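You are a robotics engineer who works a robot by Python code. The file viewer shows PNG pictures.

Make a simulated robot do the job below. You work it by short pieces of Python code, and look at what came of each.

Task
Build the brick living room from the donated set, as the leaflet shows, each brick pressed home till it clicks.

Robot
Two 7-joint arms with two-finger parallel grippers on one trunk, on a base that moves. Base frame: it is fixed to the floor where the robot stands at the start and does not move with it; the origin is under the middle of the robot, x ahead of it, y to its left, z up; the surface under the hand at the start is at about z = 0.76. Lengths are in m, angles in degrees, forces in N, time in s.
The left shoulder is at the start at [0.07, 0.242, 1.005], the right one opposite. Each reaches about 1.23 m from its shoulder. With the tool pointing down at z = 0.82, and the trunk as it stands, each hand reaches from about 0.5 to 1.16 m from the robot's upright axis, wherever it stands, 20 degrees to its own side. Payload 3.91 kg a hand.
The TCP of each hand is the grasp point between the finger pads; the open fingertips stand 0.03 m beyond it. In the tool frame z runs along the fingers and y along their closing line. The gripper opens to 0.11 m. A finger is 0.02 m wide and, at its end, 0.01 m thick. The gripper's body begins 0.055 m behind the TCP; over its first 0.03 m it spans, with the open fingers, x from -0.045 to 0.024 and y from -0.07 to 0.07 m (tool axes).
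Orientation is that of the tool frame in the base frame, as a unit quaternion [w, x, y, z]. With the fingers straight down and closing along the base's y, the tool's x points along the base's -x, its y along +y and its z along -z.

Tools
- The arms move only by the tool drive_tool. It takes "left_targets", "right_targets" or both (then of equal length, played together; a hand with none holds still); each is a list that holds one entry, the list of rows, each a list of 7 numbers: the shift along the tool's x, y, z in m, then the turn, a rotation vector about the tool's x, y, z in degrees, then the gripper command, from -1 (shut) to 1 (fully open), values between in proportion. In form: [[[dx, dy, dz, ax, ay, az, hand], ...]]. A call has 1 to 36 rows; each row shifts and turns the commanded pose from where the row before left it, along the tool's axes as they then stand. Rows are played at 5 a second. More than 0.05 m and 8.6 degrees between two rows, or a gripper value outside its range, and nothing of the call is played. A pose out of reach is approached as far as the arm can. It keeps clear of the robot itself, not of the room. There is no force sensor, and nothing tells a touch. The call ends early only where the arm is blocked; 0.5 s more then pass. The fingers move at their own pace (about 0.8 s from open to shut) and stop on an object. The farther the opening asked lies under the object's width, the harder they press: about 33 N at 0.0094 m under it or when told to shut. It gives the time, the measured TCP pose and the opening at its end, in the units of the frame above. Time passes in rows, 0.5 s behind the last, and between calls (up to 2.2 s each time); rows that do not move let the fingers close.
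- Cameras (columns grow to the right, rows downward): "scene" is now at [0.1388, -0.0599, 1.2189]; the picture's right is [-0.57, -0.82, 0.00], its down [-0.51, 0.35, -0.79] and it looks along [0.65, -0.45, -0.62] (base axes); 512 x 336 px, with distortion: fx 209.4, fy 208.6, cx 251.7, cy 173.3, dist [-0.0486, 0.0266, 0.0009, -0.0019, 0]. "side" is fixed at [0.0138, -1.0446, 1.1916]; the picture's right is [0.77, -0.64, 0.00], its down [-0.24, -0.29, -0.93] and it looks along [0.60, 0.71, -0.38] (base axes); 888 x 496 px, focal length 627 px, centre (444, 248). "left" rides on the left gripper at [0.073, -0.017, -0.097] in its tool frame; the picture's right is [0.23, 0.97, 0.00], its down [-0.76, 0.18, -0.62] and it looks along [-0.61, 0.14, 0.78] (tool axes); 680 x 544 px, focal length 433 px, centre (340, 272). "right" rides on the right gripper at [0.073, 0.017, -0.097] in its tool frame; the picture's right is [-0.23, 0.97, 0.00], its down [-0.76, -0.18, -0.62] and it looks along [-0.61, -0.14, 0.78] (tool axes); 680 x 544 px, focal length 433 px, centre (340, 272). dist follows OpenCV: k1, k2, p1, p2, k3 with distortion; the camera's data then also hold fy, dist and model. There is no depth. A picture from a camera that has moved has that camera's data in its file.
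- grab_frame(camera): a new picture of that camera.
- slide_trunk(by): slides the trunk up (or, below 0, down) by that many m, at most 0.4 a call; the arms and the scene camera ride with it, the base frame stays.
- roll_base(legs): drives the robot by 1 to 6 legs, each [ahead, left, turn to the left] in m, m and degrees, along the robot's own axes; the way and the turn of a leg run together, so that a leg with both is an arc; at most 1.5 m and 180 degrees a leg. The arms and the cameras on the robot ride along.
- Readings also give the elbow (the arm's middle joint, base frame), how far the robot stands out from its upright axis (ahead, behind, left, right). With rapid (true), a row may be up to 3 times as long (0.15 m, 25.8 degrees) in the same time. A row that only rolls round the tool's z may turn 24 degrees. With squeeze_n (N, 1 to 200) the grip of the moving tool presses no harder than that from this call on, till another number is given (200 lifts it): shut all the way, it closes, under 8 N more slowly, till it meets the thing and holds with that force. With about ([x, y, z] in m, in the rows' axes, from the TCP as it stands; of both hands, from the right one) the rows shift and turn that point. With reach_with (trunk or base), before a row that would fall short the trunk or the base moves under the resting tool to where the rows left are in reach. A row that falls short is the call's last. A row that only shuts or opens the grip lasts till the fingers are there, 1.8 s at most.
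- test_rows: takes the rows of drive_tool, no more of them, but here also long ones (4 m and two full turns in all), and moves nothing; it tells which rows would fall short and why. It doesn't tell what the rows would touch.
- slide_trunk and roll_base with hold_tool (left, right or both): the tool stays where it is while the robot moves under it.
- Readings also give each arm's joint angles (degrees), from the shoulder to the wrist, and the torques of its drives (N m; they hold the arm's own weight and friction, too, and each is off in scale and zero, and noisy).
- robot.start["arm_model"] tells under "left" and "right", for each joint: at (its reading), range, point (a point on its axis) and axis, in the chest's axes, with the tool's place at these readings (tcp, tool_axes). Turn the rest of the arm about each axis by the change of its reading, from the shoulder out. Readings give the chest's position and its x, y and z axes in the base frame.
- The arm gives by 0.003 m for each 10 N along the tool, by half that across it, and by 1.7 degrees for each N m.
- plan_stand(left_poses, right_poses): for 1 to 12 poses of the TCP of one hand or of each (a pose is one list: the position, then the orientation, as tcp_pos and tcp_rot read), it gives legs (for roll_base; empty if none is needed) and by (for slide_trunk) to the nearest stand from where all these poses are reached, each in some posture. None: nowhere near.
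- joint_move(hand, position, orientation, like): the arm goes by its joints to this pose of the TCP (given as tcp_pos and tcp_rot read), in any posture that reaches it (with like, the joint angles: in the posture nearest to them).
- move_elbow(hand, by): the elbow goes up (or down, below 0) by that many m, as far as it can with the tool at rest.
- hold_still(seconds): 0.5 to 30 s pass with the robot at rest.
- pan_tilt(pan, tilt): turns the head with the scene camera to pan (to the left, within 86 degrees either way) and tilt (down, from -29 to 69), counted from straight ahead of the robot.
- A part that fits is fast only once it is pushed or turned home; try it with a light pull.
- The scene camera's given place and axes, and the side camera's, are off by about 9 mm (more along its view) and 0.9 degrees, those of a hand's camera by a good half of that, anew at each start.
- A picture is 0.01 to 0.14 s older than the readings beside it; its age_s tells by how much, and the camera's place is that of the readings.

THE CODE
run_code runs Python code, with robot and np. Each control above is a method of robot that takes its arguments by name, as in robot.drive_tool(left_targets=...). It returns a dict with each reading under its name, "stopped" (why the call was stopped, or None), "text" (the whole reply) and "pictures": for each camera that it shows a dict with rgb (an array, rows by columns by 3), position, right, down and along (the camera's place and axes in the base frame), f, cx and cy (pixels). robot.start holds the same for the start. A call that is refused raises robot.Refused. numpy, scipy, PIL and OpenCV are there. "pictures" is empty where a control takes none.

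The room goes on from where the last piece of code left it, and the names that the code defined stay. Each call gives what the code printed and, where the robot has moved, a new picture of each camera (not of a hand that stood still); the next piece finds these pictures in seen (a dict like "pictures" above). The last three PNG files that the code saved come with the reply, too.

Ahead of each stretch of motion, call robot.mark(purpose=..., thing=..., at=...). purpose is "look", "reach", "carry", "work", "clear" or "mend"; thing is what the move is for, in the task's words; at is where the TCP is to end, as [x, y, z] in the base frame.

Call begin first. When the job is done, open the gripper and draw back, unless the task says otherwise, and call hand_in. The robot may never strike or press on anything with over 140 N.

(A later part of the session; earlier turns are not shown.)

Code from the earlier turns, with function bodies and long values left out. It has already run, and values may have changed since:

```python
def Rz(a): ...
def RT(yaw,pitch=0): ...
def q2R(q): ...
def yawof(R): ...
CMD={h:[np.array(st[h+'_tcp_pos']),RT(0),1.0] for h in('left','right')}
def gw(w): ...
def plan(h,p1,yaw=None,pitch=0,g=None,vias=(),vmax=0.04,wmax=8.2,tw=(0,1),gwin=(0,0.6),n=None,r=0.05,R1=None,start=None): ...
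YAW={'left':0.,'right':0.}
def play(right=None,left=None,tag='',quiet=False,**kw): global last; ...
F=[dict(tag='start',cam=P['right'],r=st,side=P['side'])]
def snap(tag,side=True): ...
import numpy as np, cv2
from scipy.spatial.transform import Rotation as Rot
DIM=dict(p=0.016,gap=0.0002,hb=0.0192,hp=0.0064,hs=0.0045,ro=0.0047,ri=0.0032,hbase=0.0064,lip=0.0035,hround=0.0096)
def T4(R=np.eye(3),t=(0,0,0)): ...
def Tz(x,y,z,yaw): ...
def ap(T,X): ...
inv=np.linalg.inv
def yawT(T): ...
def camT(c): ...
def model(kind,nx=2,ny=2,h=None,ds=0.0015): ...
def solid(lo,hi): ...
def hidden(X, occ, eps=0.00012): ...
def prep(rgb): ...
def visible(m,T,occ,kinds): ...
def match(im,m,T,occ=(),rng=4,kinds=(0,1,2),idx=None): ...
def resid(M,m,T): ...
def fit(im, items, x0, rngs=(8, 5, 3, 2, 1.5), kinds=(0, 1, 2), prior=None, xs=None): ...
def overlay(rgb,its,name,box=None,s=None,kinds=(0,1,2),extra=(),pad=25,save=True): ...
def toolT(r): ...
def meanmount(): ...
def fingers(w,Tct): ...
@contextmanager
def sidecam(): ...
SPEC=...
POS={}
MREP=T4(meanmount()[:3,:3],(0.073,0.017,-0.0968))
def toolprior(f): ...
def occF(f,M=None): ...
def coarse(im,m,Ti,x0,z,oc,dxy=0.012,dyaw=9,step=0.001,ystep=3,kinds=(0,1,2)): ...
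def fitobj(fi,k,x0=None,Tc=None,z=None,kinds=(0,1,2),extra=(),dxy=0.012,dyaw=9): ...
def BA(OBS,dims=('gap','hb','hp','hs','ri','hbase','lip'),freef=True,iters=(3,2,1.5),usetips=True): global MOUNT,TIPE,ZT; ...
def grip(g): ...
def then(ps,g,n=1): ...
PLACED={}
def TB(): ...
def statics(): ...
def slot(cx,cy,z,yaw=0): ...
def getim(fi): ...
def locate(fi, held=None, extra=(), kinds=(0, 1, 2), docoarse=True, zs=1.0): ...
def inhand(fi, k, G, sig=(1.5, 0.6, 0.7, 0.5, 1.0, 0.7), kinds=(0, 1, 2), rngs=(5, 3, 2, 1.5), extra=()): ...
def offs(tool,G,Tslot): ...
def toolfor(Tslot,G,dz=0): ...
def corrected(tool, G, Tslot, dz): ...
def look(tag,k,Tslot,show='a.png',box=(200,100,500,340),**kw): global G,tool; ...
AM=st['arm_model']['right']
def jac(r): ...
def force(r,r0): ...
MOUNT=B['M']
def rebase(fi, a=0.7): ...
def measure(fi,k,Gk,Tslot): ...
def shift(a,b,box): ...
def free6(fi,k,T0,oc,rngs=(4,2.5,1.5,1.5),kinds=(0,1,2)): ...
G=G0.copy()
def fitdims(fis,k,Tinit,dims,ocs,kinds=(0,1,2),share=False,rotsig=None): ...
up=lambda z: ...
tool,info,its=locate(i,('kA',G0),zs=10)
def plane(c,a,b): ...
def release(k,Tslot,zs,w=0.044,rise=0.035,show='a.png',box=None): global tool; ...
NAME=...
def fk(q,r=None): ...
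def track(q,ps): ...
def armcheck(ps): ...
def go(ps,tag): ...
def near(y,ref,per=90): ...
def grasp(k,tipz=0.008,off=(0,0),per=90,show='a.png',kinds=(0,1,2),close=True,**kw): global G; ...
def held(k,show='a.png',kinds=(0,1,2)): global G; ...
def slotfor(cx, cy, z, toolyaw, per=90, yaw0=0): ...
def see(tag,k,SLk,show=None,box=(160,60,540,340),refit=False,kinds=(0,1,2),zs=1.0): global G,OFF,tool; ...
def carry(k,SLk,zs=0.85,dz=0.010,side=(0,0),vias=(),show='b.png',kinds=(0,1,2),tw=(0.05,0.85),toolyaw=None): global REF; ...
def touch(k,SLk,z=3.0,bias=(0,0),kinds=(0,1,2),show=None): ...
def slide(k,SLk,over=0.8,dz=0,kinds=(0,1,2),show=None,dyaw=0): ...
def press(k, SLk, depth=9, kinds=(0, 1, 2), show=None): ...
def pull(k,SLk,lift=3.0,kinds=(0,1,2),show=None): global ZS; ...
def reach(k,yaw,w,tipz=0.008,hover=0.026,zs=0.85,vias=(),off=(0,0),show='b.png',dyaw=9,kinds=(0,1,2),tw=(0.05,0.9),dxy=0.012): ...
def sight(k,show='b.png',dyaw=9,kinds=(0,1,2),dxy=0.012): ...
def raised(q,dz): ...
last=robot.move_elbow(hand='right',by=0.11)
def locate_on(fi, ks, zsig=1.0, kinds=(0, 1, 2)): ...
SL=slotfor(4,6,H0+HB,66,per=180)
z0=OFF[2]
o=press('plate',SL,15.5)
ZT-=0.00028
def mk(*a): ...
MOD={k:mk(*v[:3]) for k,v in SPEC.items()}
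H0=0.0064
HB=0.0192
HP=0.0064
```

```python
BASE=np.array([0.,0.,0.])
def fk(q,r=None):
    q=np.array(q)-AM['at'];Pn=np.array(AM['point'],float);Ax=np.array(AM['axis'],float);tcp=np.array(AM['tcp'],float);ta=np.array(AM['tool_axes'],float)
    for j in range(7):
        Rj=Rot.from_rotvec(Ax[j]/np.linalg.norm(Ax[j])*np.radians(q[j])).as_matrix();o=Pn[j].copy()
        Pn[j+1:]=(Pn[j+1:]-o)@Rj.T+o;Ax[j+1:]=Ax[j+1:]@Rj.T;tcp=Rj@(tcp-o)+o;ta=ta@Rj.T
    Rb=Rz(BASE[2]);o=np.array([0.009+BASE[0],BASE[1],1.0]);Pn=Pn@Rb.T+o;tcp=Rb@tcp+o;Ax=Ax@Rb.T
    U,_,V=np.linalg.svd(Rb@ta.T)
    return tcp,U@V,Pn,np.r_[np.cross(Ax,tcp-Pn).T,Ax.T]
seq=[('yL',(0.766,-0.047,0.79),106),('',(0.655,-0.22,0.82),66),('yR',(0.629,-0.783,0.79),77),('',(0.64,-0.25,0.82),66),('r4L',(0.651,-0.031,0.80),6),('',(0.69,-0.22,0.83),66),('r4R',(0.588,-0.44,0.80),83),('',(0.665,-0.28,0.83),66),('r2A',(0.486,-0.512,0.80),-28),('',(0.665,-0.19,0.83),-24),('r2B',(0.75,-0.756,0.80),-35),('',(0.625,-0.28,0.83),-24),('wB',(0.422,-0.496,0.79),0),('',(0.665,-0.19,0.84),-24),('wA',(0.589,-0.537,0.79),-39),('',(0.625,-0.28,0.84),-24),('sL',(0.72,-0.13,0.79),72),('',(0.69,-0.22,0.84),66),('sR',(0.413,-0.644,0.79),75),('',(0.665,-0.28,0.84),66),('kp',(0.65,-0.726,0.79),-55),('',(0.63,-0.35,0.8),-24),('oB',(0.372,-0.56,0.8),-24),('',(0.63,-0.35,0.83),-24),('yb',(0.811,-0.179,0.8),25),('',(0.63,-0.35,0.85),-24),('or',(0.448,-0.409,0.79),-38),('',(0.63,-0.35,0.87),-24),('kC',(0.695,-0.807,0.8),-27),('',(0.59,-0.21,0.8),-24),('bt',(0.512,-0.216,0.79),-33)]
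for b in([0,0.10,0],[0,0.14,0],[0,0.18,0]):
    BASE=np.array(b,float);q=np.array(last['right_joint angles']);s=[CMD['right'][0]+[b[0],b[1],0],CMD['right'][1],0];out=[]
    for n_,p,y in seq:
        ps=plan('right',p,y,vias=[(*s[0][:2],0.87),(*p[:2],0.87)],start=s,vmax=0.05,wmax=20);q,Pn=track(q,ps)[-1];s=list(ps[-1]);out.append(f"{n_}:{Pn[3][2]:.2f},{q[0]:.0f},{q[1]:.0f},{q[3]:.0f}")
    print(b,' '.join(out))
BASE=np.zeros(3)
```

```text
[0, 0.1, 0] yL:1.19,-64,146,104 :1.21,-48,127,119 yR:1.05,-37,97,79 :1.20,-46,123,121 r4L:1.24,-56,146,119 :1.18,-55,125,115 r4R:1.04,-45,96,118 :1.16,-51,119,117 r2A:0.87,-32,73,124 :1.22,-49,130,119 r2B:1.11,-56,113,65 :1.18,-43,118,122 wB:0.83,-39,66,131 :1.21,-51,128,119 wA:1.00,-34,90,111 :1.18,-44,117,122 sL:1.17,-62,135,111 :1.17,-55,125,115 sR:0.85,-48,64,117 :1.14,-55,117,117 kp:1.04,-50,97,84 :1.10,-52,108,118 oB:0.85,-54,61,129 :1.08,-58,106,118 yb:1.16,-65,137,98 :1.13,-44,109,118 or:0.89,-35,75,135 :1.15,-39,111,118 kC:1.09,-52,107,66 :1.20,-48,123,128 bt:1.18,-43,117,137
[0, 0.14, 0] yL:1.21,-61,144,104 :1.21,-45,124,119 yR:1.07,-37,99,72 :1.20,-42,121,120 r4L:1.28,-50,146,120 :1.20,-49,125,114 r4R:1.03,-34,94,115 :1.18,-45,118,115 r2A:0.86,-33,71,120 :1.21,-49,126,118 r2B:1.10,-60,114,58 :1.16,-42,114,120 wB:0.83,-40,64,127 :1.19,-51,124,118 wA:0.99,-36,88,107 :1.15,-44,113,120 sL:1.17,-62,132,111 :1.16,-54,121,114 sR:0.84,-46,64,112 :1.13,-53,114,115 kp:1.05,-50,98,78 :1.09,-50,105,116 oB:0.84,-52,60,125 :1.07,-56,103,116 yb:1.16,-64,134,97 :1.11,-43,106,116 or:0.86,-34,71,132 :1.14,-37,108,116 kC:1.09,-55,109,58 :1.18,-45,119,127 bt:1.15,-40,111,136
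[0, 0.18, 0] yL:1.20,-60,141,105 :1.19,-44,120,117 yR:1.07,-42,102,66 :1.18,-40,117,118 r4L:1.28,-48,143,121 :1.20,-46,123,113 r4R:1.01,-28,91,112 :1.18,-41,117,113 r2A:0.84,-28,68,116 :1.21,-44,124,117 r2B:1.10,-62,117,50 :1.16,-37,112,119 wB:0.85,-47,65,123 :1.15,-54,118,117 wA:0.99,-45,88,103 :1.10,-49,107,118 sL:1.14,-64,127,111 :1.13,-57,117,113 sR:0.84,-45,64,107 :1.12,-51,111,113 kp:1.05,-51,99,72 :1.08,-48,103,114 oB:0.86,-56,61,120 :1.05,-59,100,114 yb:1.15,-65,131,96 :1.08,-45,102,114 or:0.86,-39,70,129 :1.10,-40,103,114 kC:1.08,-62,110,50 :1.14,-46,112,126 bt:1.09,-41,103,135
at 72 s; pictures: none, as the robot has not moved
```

```python
robot.mark(purpose='reach',thing=NAME['yL'],at=[0.7665,-0.047,0.7935])
r0=last;last=robot.roll_base(legs=[[0,0.12,0]]);print(last['text'])
def Tr(r): x,y,h=r['robot x, y, heading'];return Tz(x,y,0,h)
D=Tr(last)@inv(Tr(r0));print(D)
for h in('right','left'):
    CMD[h]=[ap(D,CMD[h][0]),D[:3,:3]@CMD[h][1],CMD[h][2]];YAW[h]+=yawT(D)
    print(h,CMD[h][0],last[h+'_tcp_pos'],YAW[h],yawof(q2R(last[h+'_tcp_rot'])))
BASE=np.array([D[0,3],D[1,3],yawT(D)])
i=snap('after roll')
for k in('sL','yL','yb'):
    try:print(k,POS[k],*fitobj(i,k)[:2])
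    except Exception as e:print(k,e)
```

```text
clock: 74.0
left_tcp_pos: [0.6605, 0.3703, 1.0602]
left_tcp_rot: [-0.001, 0.001, 1.0, 0.0]
left_gripper_width: 0.1101
left_joint angles: [108.0, 54.4, -83.3, 113.7, 108.4, -104.8, 62.4]
left_joint torques: [32.38, -1.97, 17.09, -3.22, 0.18, 1.15, 1.31]
left_elbow: [0.3984, 0.7758, 1.1188]
right_tcp_pos: [0.6619, -0.1267, 0.8464]
right_tcp_rot: [-0.001, -0.541, 0.841, -0.001]
right_gripper_width: 0.0756
right_joint angles: [-46.2, 136.2, 39.1, 120.1, 109.8, -61.6, -8.2]
right_joint torques: [37.01, 12.73, 14.11, -6.9, -0.06, 0.21, 0.02]
right_elbow: [0.3824, -0.4812, 1.2658]
trunk travel left (down, up): [-0.451, 0.489]
robot x, y, heading: [0.0011, 0.1167, -0.4]
stands out: [0.728, 0.27, 0.747, 0.696]
chest position: [0.0087, 0.1199, 1.0052]
chest axes: [[1.0, -0.0028, -0.0087], [0.0028, 1.0, -0.0013], [0.0087, 0.0012, 1.0]]
head pan, tilt: [-34.4, 37.6]
[[ 1.      0.007   0.      0.0026]
 [-0.007   1.      0.      0.12  ]
 [ 0.      0.      1.      0.    ]
 [ 0.      0.      0.      1.    ]]
right [ 0.6638 -0.1294  0.8443] [0.6619, -0.1267, 0.8464] 65.38570091537497 65.5049264094936
left [0.6644 0.3654 1.06  ] [0.6605, 0.3703, 1.0602] -0.4 -0.11459140623778596
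frame 40 after roll
sL [ 0.7207 -0.1316 71.9521] [ 0.7218 -0.1322 72.0184] {'med': 0.18, 'inl': 0.96, 'n': 250}
yL [ 0.7665 -0.0471 16.1182] [ 0.7645 -0.0517 18.5889] {'med': 0.12, 'inl': 0.99, 'n': 82}
yb [ 0.8109 -0.179  25.2405] [ 0.8093 -0.1826 22.3167] {'med': 0.16, 'inl': 0.97, 'n': 165}
at 74 s; pictures: scene, right, left, side
```

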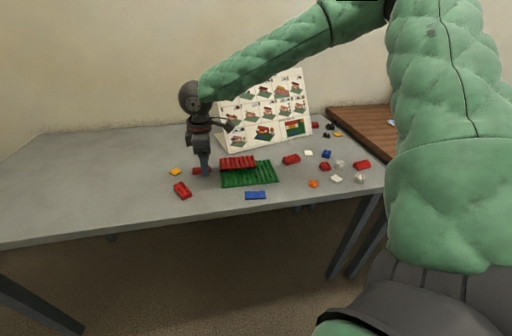

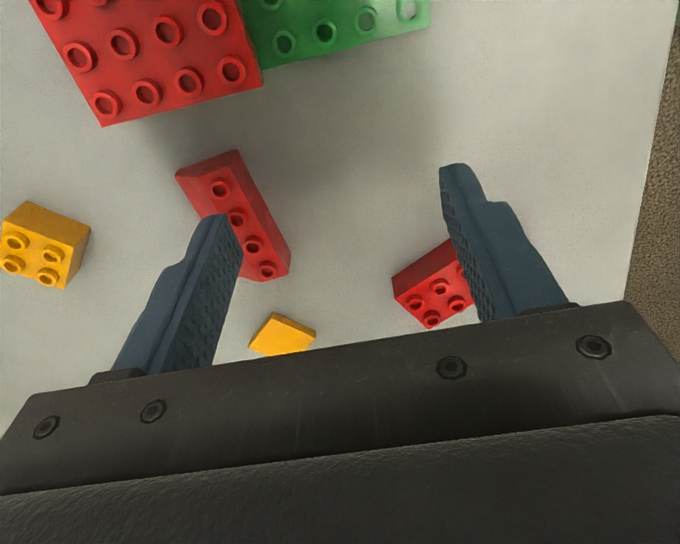

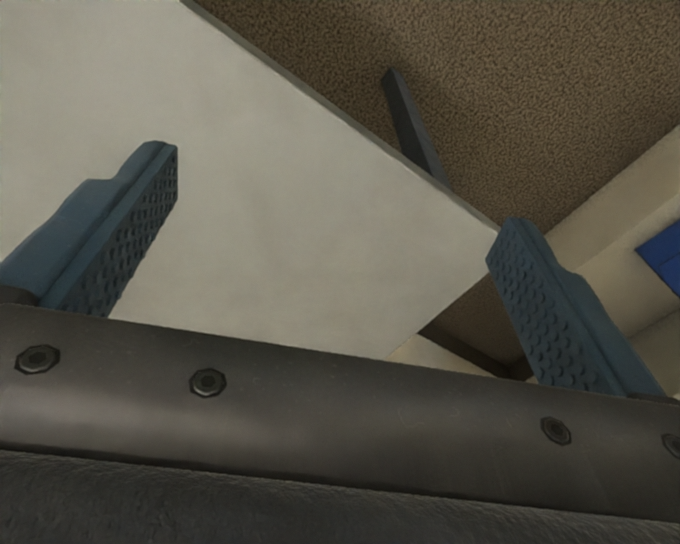

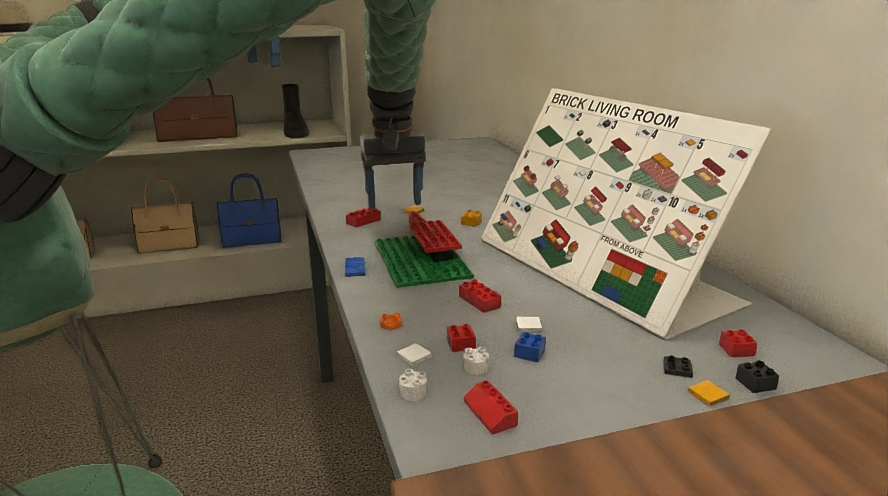

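```python
CMD['right']=[np.array([0.6625,-0.1272,0.845]),RT(65.65),CMD['right'][2]];YAW['right']=65.65;BASE=np.array([0.001,0.119,-0.1])
F[40]['cmd']=[np.copy(x) for x in CMD['right']]
for k in('yL','yb','r4L'):
    x,info,_=fitobj(40,k);print(k,x,info)
    if info['inl']>0.7:POS[k]=x
reach('yL',108.6,0.048,tipz=0.004,hover=0.016,zs=0.84)
```

```text
yL [ 0.7643 -0.051  18.6668] {'med': 0.13, 'inl': 0.99, 'n': 82}
yb [ 0.8093 -0.182  22.4272] {'med': 0.16, 'inl': 0.97, 'n': 165}
r4L [ 0.6493 -0.0359  4.9002] {'med': 0.15, 'inl': 0.92, 'n': 131}
[34] hover yL right t=76.0 pos [0.7627, -0.052, 0.8091] err mm [-1.6 -1.  -0.1] rot err [ 0.13  0.19 -0.21] w 0.0478 stopped None
   elbow [0.4769, -0.4105, 1.2231] pred [ 0.48 -0.4   1.21] q [-59.0, 145.5, 48.3, 105.6, 110.4, -62.6, -51.8]
frame 41 hover yL
   yL [ 0.7644 -0.0519 18.7734] moved [ 0.2 -1.   0.1] {'med': 0.16, 'inl': 1.0, 'n': 120}
at 76 s; pictures: scene, right, side, b.png
```

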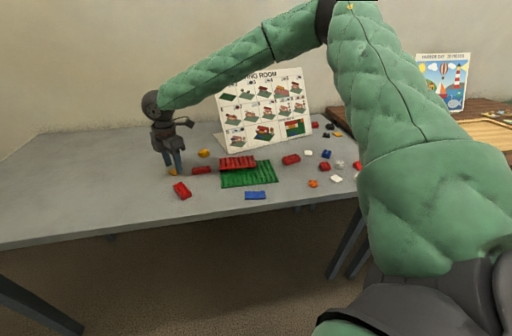

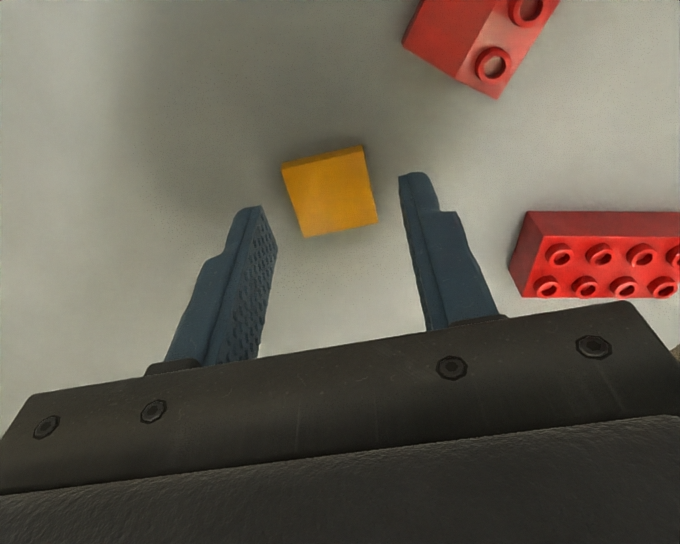

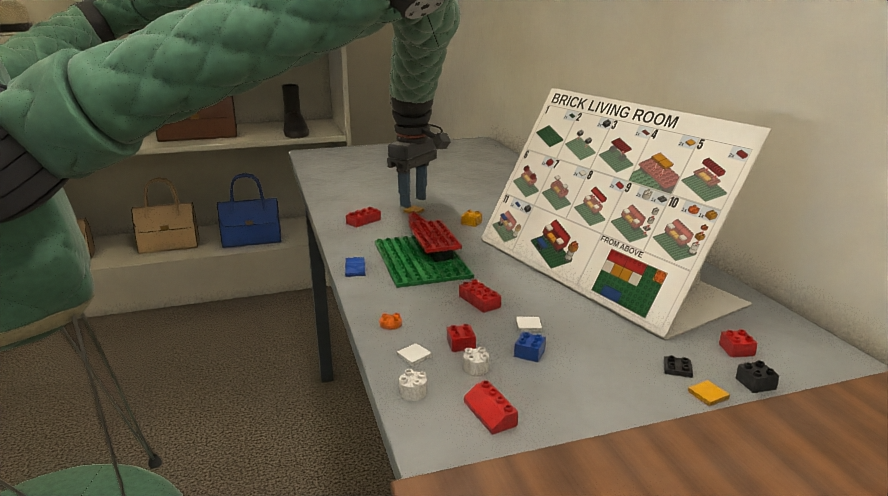

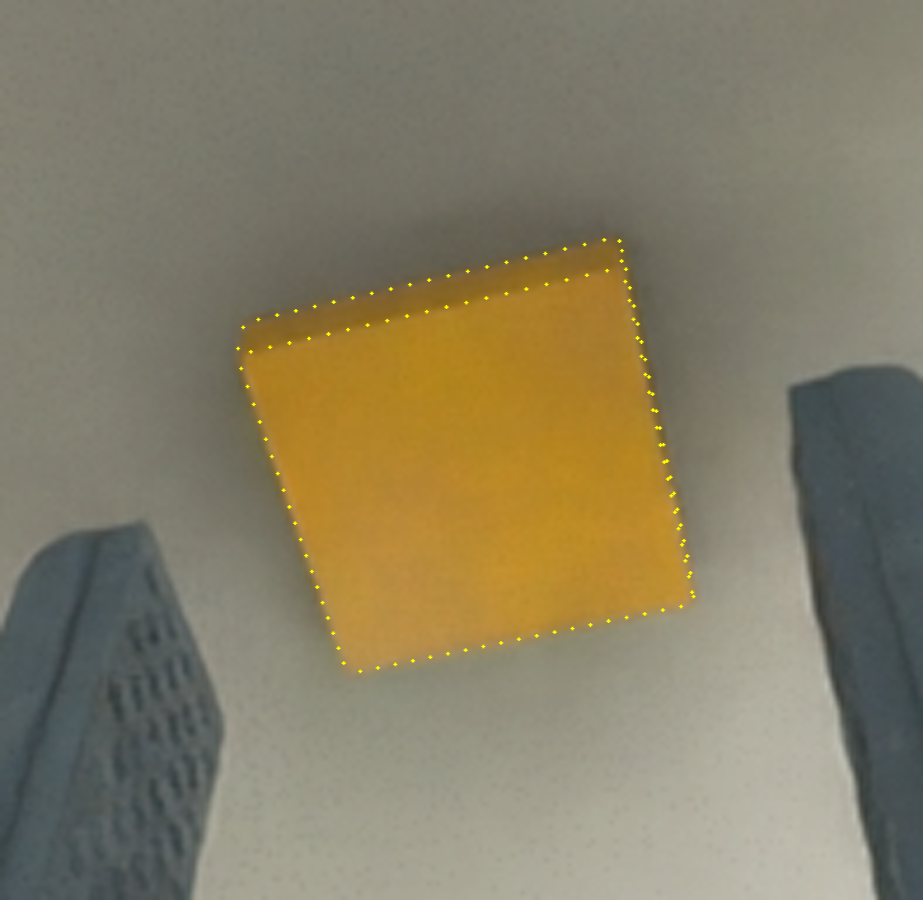

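```python
locate_on(41,['yL','r4L','sL'])
grasp('yL',tipz=0.0039,close=False)
i=snap('low yL');locate_on(i,['yL','r4L','sL'])
print((inv(F[i]['tool'])@Tz(*POS['yL'][:2],ZT,POS['yL'][2]))[:3,3]*1e3)
```

```text
height check [ 0.07 -0.2   0.17] {'med': 0.17, 'inl': 0.83, 'n': 442} fingertips above table 20.1
[35] grasp yL right t=77.3 pos [0.7639, -0.0525, 0.7926] err mm [-1.2 -1.3 -0.4] rot err [ 0.13  0.19 -0.47] w 0.0478 stopped None
frame 42 low yL
  height check [-0.12  0.16 -0.08] {'med': 0.18, 'inl': 0.78, 'n': 356} fingertips above table 3.56
[-0.6849 -0.7555 33.7064]
at 77 s; pictures: scene, right, side
```

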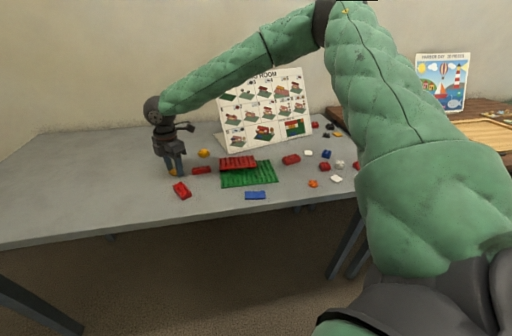

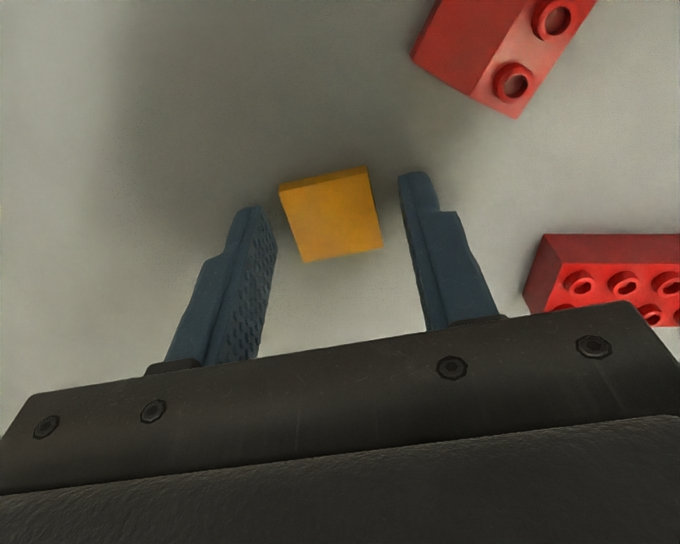

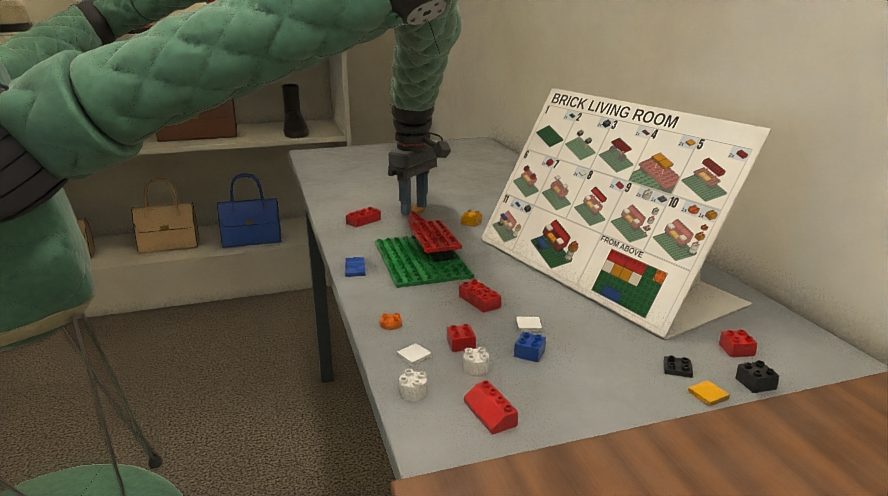

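```python
p0,R,g=CMD['right'];p=p0+up(0.4)
play([(p,R,g),(p,R,-1)],tag='close yL')
held('yL');i=len(F)-1;locate_on(i,['yL','r4L','sL'])
print((inv(F[i]['tool'])@Tz(*POS['yL'][:2],ZT,POS['yL'][2]))[:3,3]*1e3)
```

```text
[36] close yL right t=78.6 pos [0.7639, -0.0509, 0.7932] err mm [-1.2  0.3 -0.2] rot err [-0.05  0.32 -0.29] w 0.0308 stopped None
frame 43 grasp yL
  on table [ 0.7646 -0.051  18.5006] [ 0.04 -0.11 33.97] {'med': 0.23, 'inl': 0.82, 'n': 110}
  inhand [ 0.06 -0.08 33.93] rot -90.03 {'med': 0.18, 'inl': 0.94, 'n': 100, 'd': [0.01, 0.04, -0.04, 0.01, -0.12, -0.06]}
  height check [-0.33 -0.4   0.08] {'med': 0.19, 'inl': 0.95, 'n': 329} fingertips above table 3.49
[ 0.2186 -0.0239 33.6436]
at 79 s; pictures: scene, right, side, a.png
```

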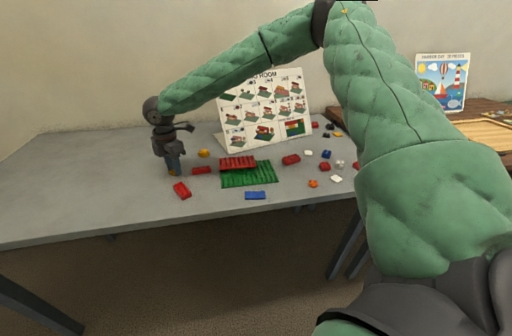

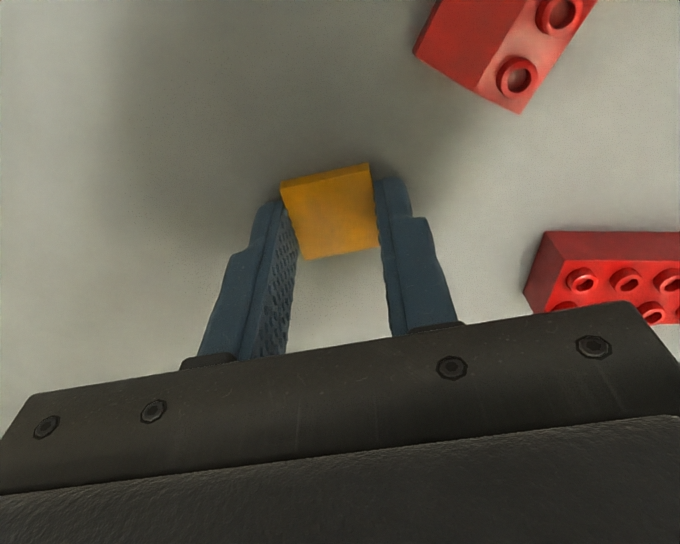

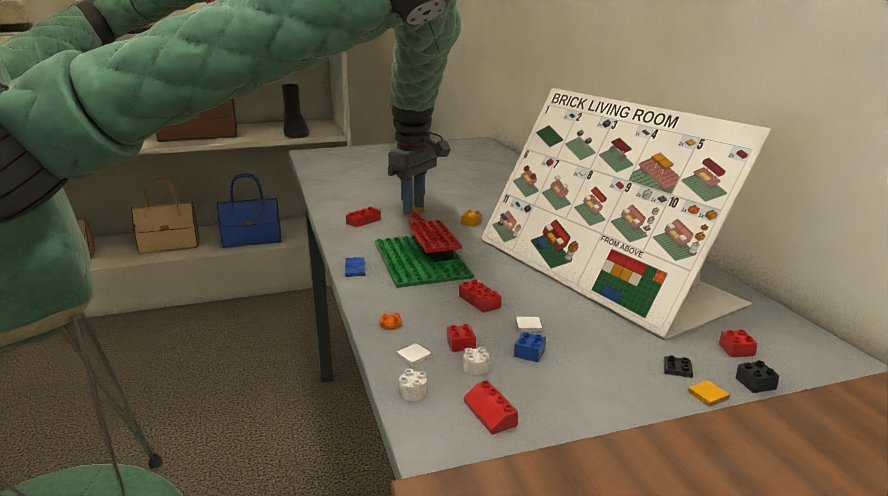

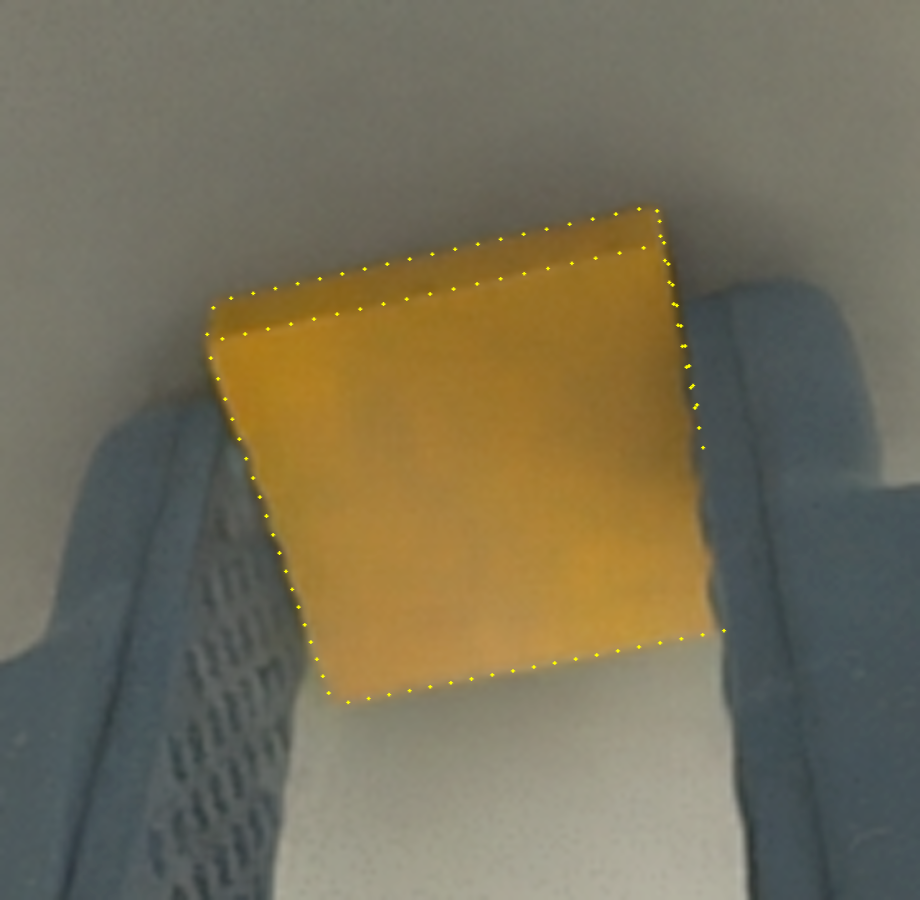

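```python
def locate(fi,held=None,extra=(),kinds=(0,1,2),zs=1.0,skip=()):
    f=F[fi];im=getim(fi);pri=toolprior(f);oc=occF(f)
    if held is not None:oc=oc+[(MOD[held[0]],inv(MOUNT)@held[1])]
    W=statics()+list(extra);use=[j for j,k in enumerate(['base']+list(PLACED)+['x']*len(extra)) if k not in skip]
    def tool(x): return T4(Rot.from_rotvec(x[3:]*1e-3).as_matrix()@pri[:3,:3],pri[:3,3]+x[:3]*1e-3)
    def items(x,full):
        Ti=inv(tool(x)@MOUNT);L_=[(m,Ti@T) for m,T in W]
        return [(m,T,oc+L_[:j]+L_[j+1:] if full else None) for j,(m,T) in enumerate(L_) if j in use]
    pr=lambda x:np.r_[x[:2]/8,x[2]/(3*zs),x[3:5]/7,x[5]/40].repeat(9)
    z0=(np.mean([toolT(f['r'])[2,3],(camT(f['cam'])@inv(MREP))[2,3]])-pri[2,3])*1e3-(3 if zs>5 else 0)
    best=None
    for d in [(0,0),(2.5,0),(-2.5,0),(0,2.5),(0,-2.5),(2.5,2.5),(-2.5,2.5),(2.5,-2.5),(-2.5,-2.5)]:
        x,info=fit(im,items,np.array([*d,z0,0,0,0]),rngs=(6,4,2.5,1.5,1.5),kinds=kinds,prior=pr,xs=[1,1,1,5,5,5])
        if best is None or info['inl']>best[1]['inl']:best=(x,info)
        if info['inl']>0.72:break
    x,info=best;f['tool']=tool(x);info['dpri']=np.round(x[:3],1).tolist()+np.round(x[3:]*0.0573,2).tolist()
    return f['tool'],info,items(x,True)
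def toolprior(f):
    A=[toolT(f['r']),camT(f['cam'])@inv(MREP),T4(f['cmd'][1],f['cmd'][0])]
    wc=0.5 if np.linalg.norm((A[0][:3,3]+A[1][:3,3])/2-A[2][:3,3])<0.0028 else 0
    return T4(Rot.from_matrix([a[:3,:3] for a in A]).mean().as_matrix(),np.average([a[:3,3] for a in A],0,weights=[1,1,wc]))
G[:3,3]=[0.00014,-0.00005,0.0338]
Z1=H0+HB+HP
SL=slotfor(3,5,Z1,66);carry('yL',SL,zs=0.855,toolyaw=66)
```

```text
[37] carry yL right t=81.4 pos [0.6534, -0.2246, 0.8338] err mm [-0.2 -1.6 -1.2] rot err [ 0.1   0.06 -0.07] w 0.0308 stopped None
   elbow [0.3217, -0.5486, 1.23] pred [ 0.33 -0.54  1.23] q [-43.2, 126.2, 34.4, 120.2, 106.1, -64.9, -16.0]
frame 44 over slot
  G updated [ 0.17 -0.05 33.75]
  over slot: offset [ 0.07 -1.14  9.07  0.89 -0.03 -0.01] | hand [0.03, 0.0, -0.05, -0.02, -0.64, -0.13] 0.89 | loc 0.88 744 [0.4, 0.3, -0.1, 0.15, 0.05, -0.04] | tool-cmd [-0.3 -1.2 -1. ] F [0. 0. 0.]
at 81 s; pictures: scene, right, side, b.png
```

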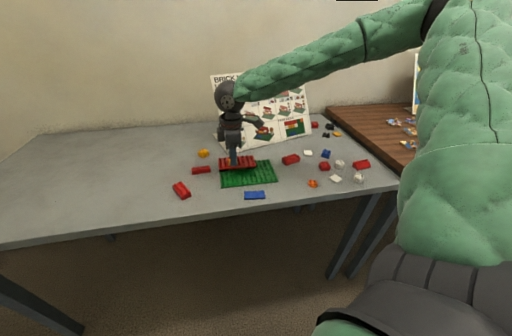

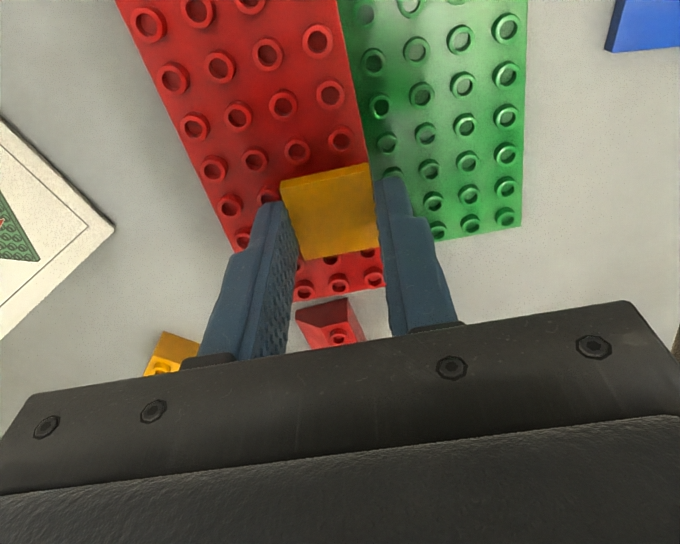

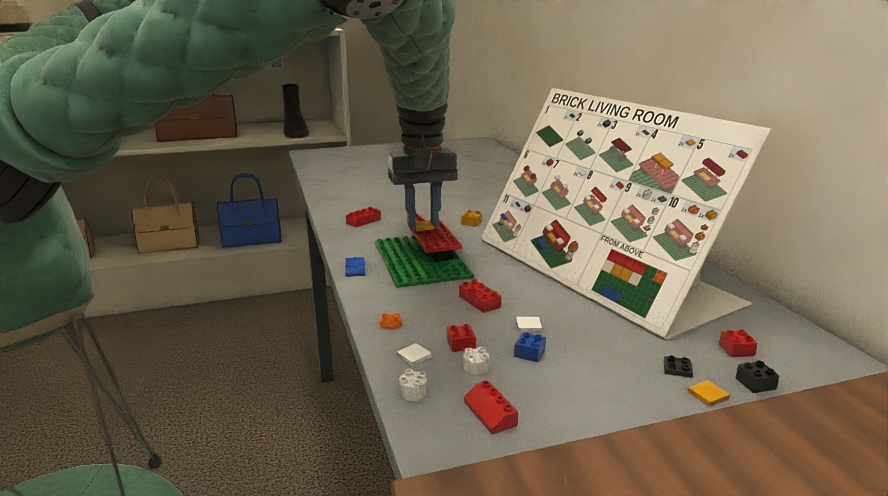

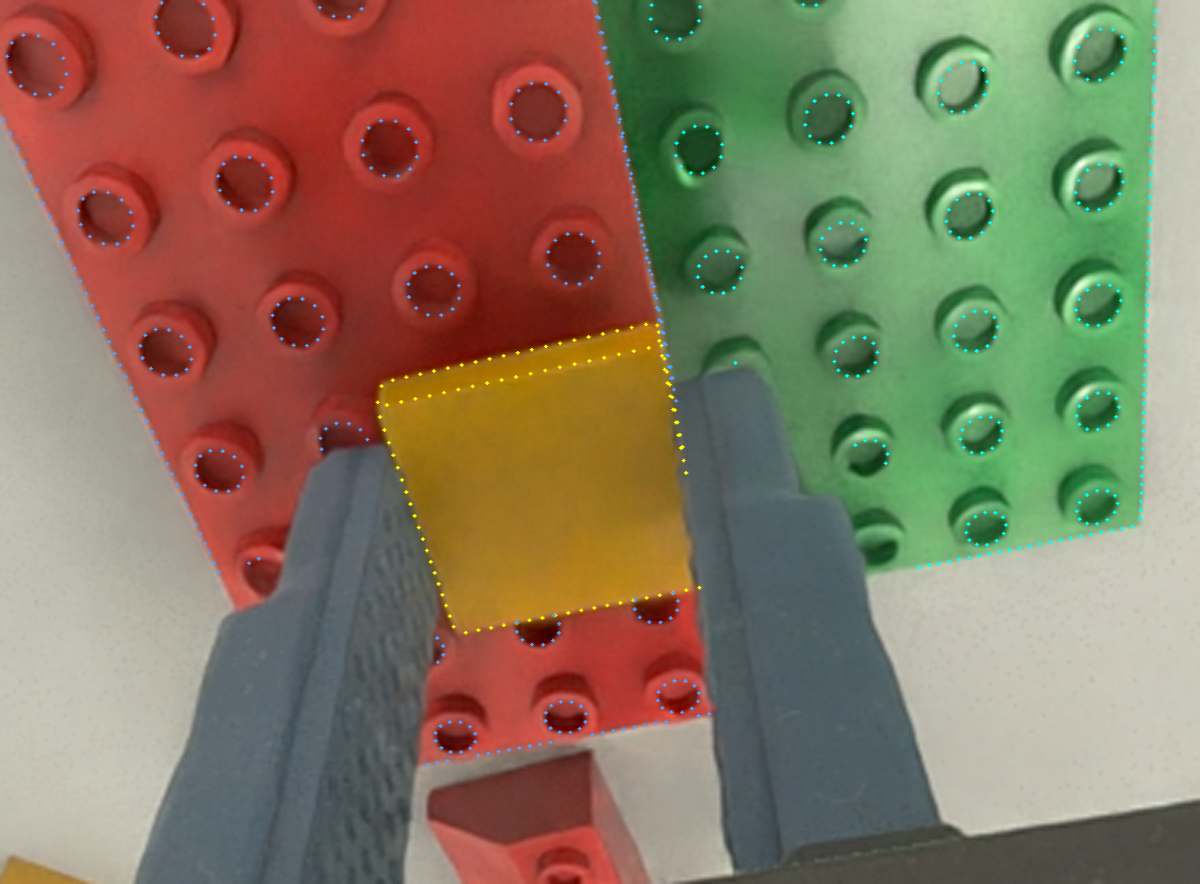

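```python
touch('yL',SL,z=3.0)
```

```text
frame 45 touch
  touch: offset [-0.21  0.84  4.21  0.92  0.01 -0.01] | hand [-0.02, 0.05, -0.04, -0.02, -0.19, 0.07] 0.92 | loc 0.9 738 [0.1, -0.2, 0.0, 0.11, 0.1, -0.04] | tool-cmd [-0.3 -0.6  0.2] F [ 0.2  0.2 -0.4]
at 83 s; pictures: scene, right, side
```

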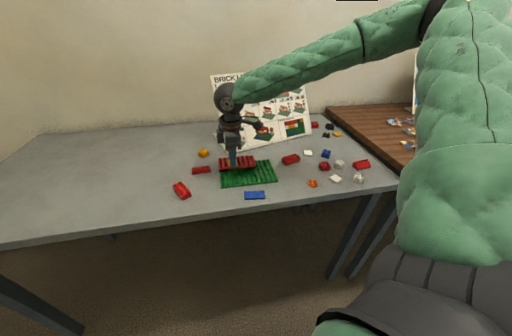

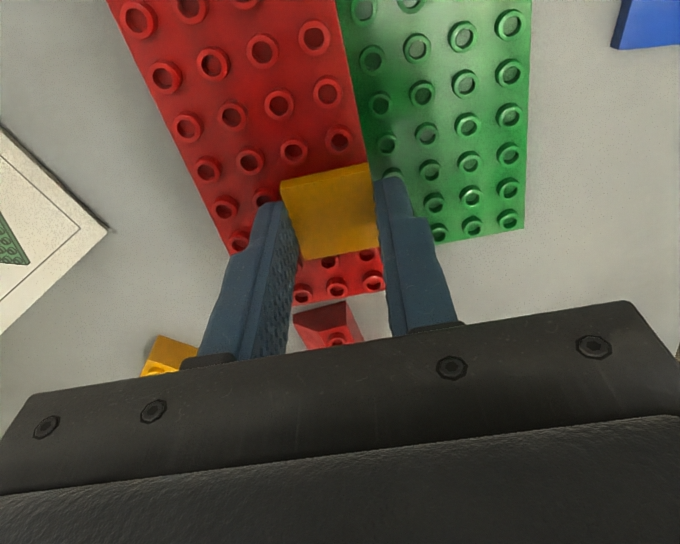

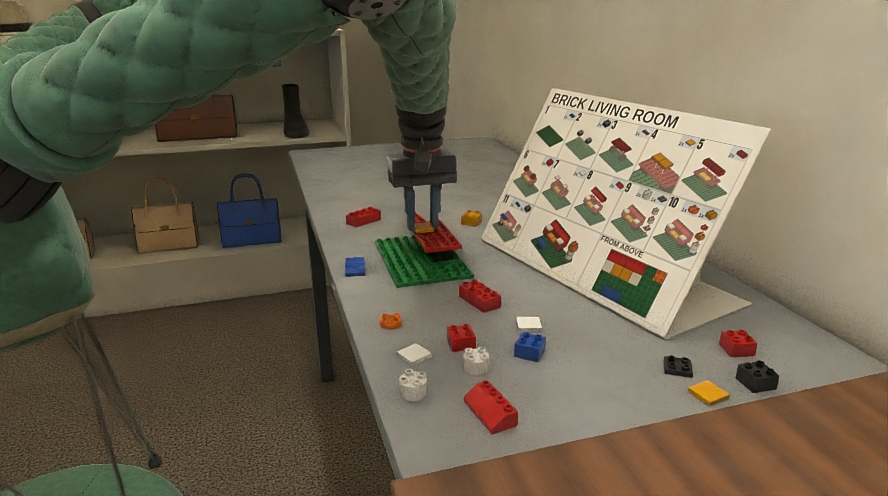

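```python
slide('yL',SL,over=0.6,dz=-0.7)
```

```text
frame 46 slide
  slide: offset [0.18 0.32 3.21 0.97 0.04 0.09] | hand [-0.02, 0.01, -0.01, -0.04, -0.07, 0.03] 0.91 | loc 0.9 732 [0.5, 0.9, 0.1, 0.16, 0.09, 0.03] | tool-cmd [ 0.1  0.2 -0.1] F [-1.2 -0.5  0.7]
at 84 s; pictures: scene, side
```

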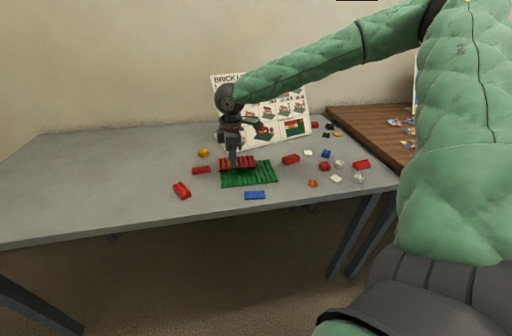

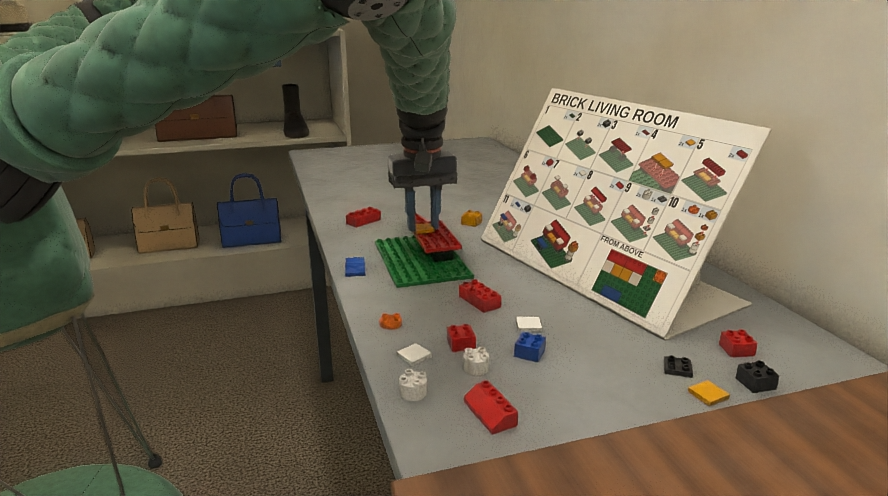

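```python
o=press('yL',SL,8,show='a.png')
```

```text
frame 47 press
  press: offset [ 0.19  0.35  0.83  0.86 -0.6   0.06] | hand [-0.06, 0.08, -0.03, -0.0, 0.06, 0.18] 0.88 | loc 0.89 732 [1.2, 0.3, -0.1, 0.06, -0.07, 0.04] | tool-cmd [-0.2  0.5  9.3] F [  2.7   2.1 -23.9]
at 85 s; pictures: scene, side, a.png
```

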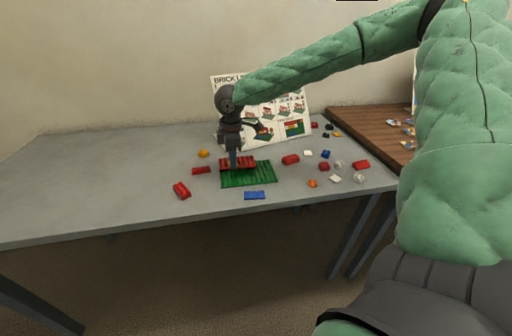

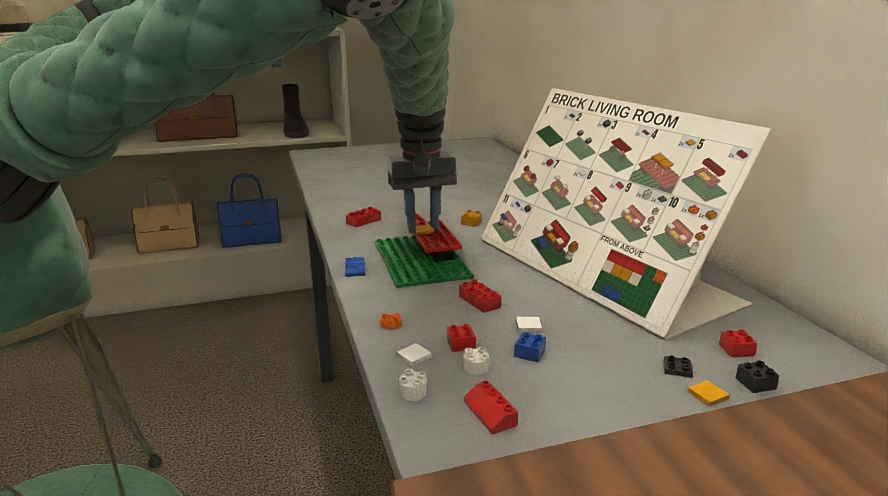

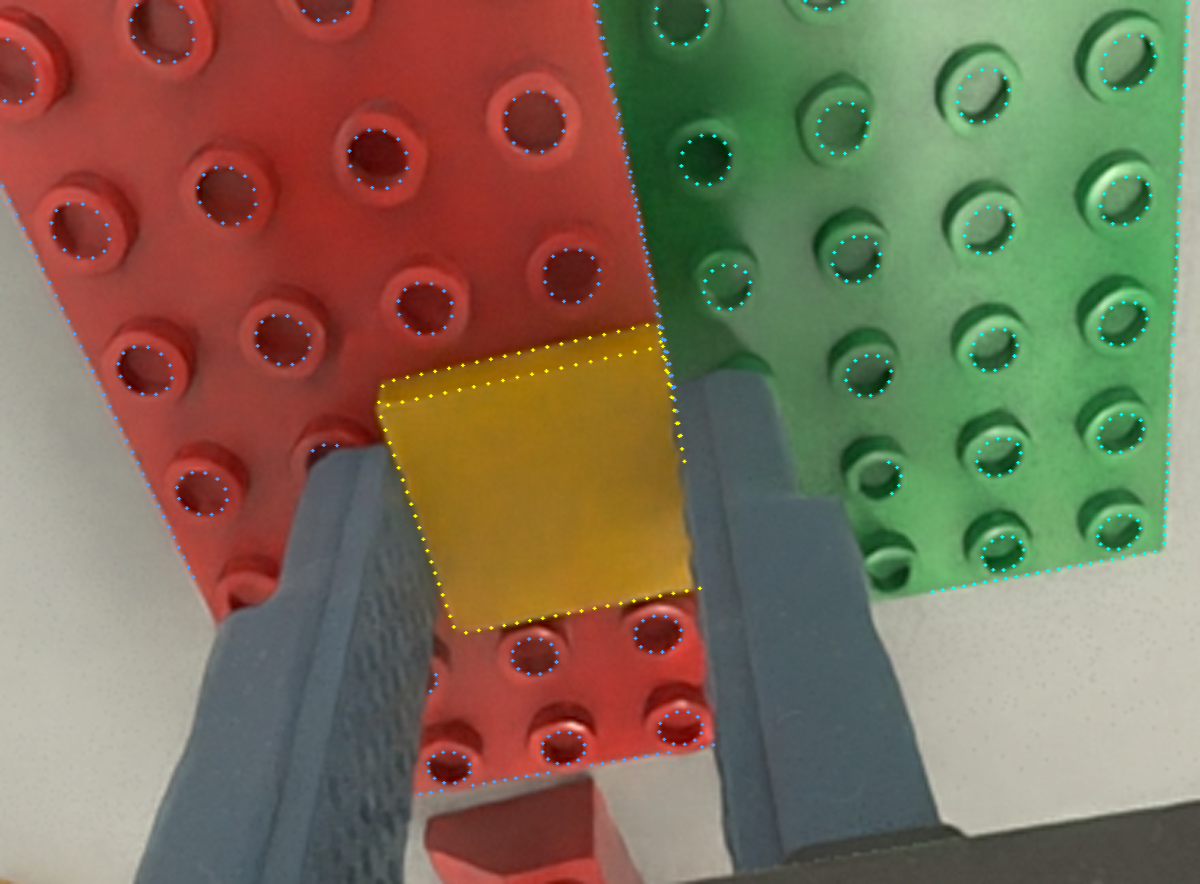

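```python
def regrip(k,SLk,rise=1.2,w=0.037):
    global G
    p0,R,g=CMD['right'];zf=tool[2,3]-0.0003;h=zf-p0[2];pf=np.array([p0[0],p0[1],zf]);W=tool@G
    robot.mark(purpose='work',thing='take '+NAME[k]+' higher to press it home',at=(pf+up(rise)).tolist())
    ps=[(p0+[0,0,h*s],R,g) for s in(0.4,0.8,1)]+[(pf,R,gw(w)),(pf+up(rise),R,gw(w)),(pf+up(rise),R,gw(w)),(pf+up(rise),R,-1)]
    play(ps,tag='regrip '+k)
    i=snap('regrip '+k,side=False);G1=G.copy();G1[2,3]+=rise*1e-3
    t,info,its=locate(i,(k,G1));G=inv(t)@W;print('  predicted G',np.round(G[:3,3]*1e3,2))
    return see('regrip',k,SLk,'a.png',refit=True)
regrip('yL',SL)
```

```text
[41] regrip yL right t=87.2 pos [0.6516, -0.2239, 0.8275] err mm [-2.1 -0.5  0.8] rot err [ 0.06 -0.1  -0.18] w 0.0307 stopped None
frame 48 regrip yL
  predicted G [-0.78 -0.01 35.35]
frame 49 regrip
  G updated [-0.81  0.09 35.29]
  regrip: offset [ 0.11  0.39  0.89  0.84 -0.62 -0.04] | hand [-0.04, 0.09, -0.05, 0.02, -0.03, 0.09] 0.96 | loc 0.87 736 [0.9, 0.0, 0.1, 0.05, 0.04, -0.07] | tool-cmd [-0.3 -0.5  0.7] F [-0.4  0.8 -0.3]
at 87 s; pictures: scene, side, a.png
```

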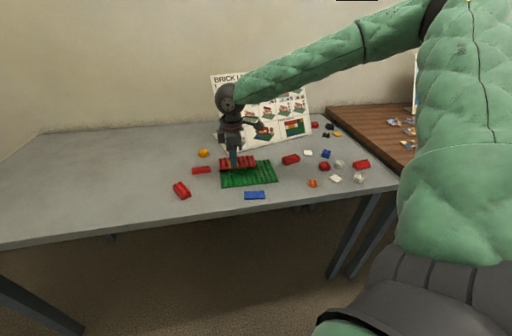

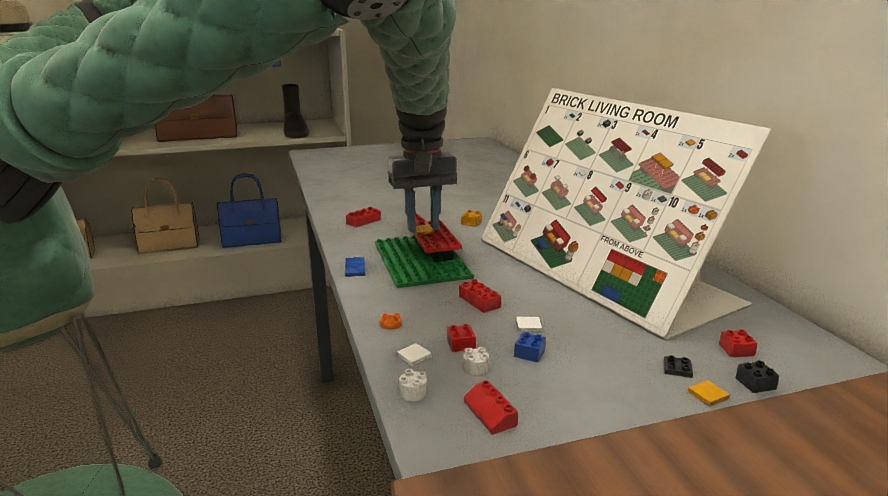

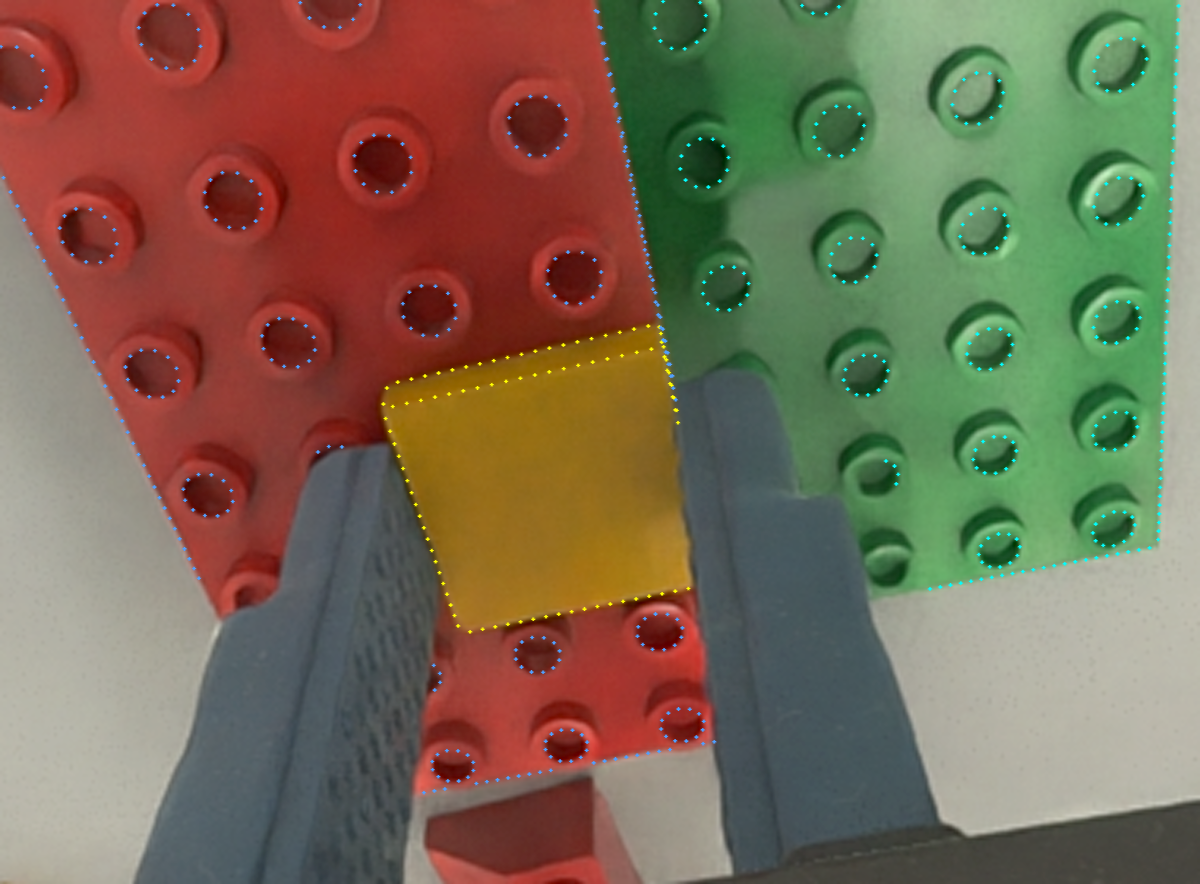

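```python
o=press('yL',SL,8.5,show='a.png');print(last['right_gripper_width'])
```

```text
frame 50 press
  press: offset [ 0.07  0.49 -0.3   0.76 -0.6  -0.04] | hand [0.04, -0.03, -0.08, 0.01, -0.23, 0.01] 0.95 | loc 0.9 731 [0.7, 0.9, -0.3, 0.09, 0.1, -0.06] | tool-cmd [-0.3 -0.4  8.7] F [  1.8   3.9 -19.4]
0.0307
at 88 s; pictures: scene, side, a.png
```

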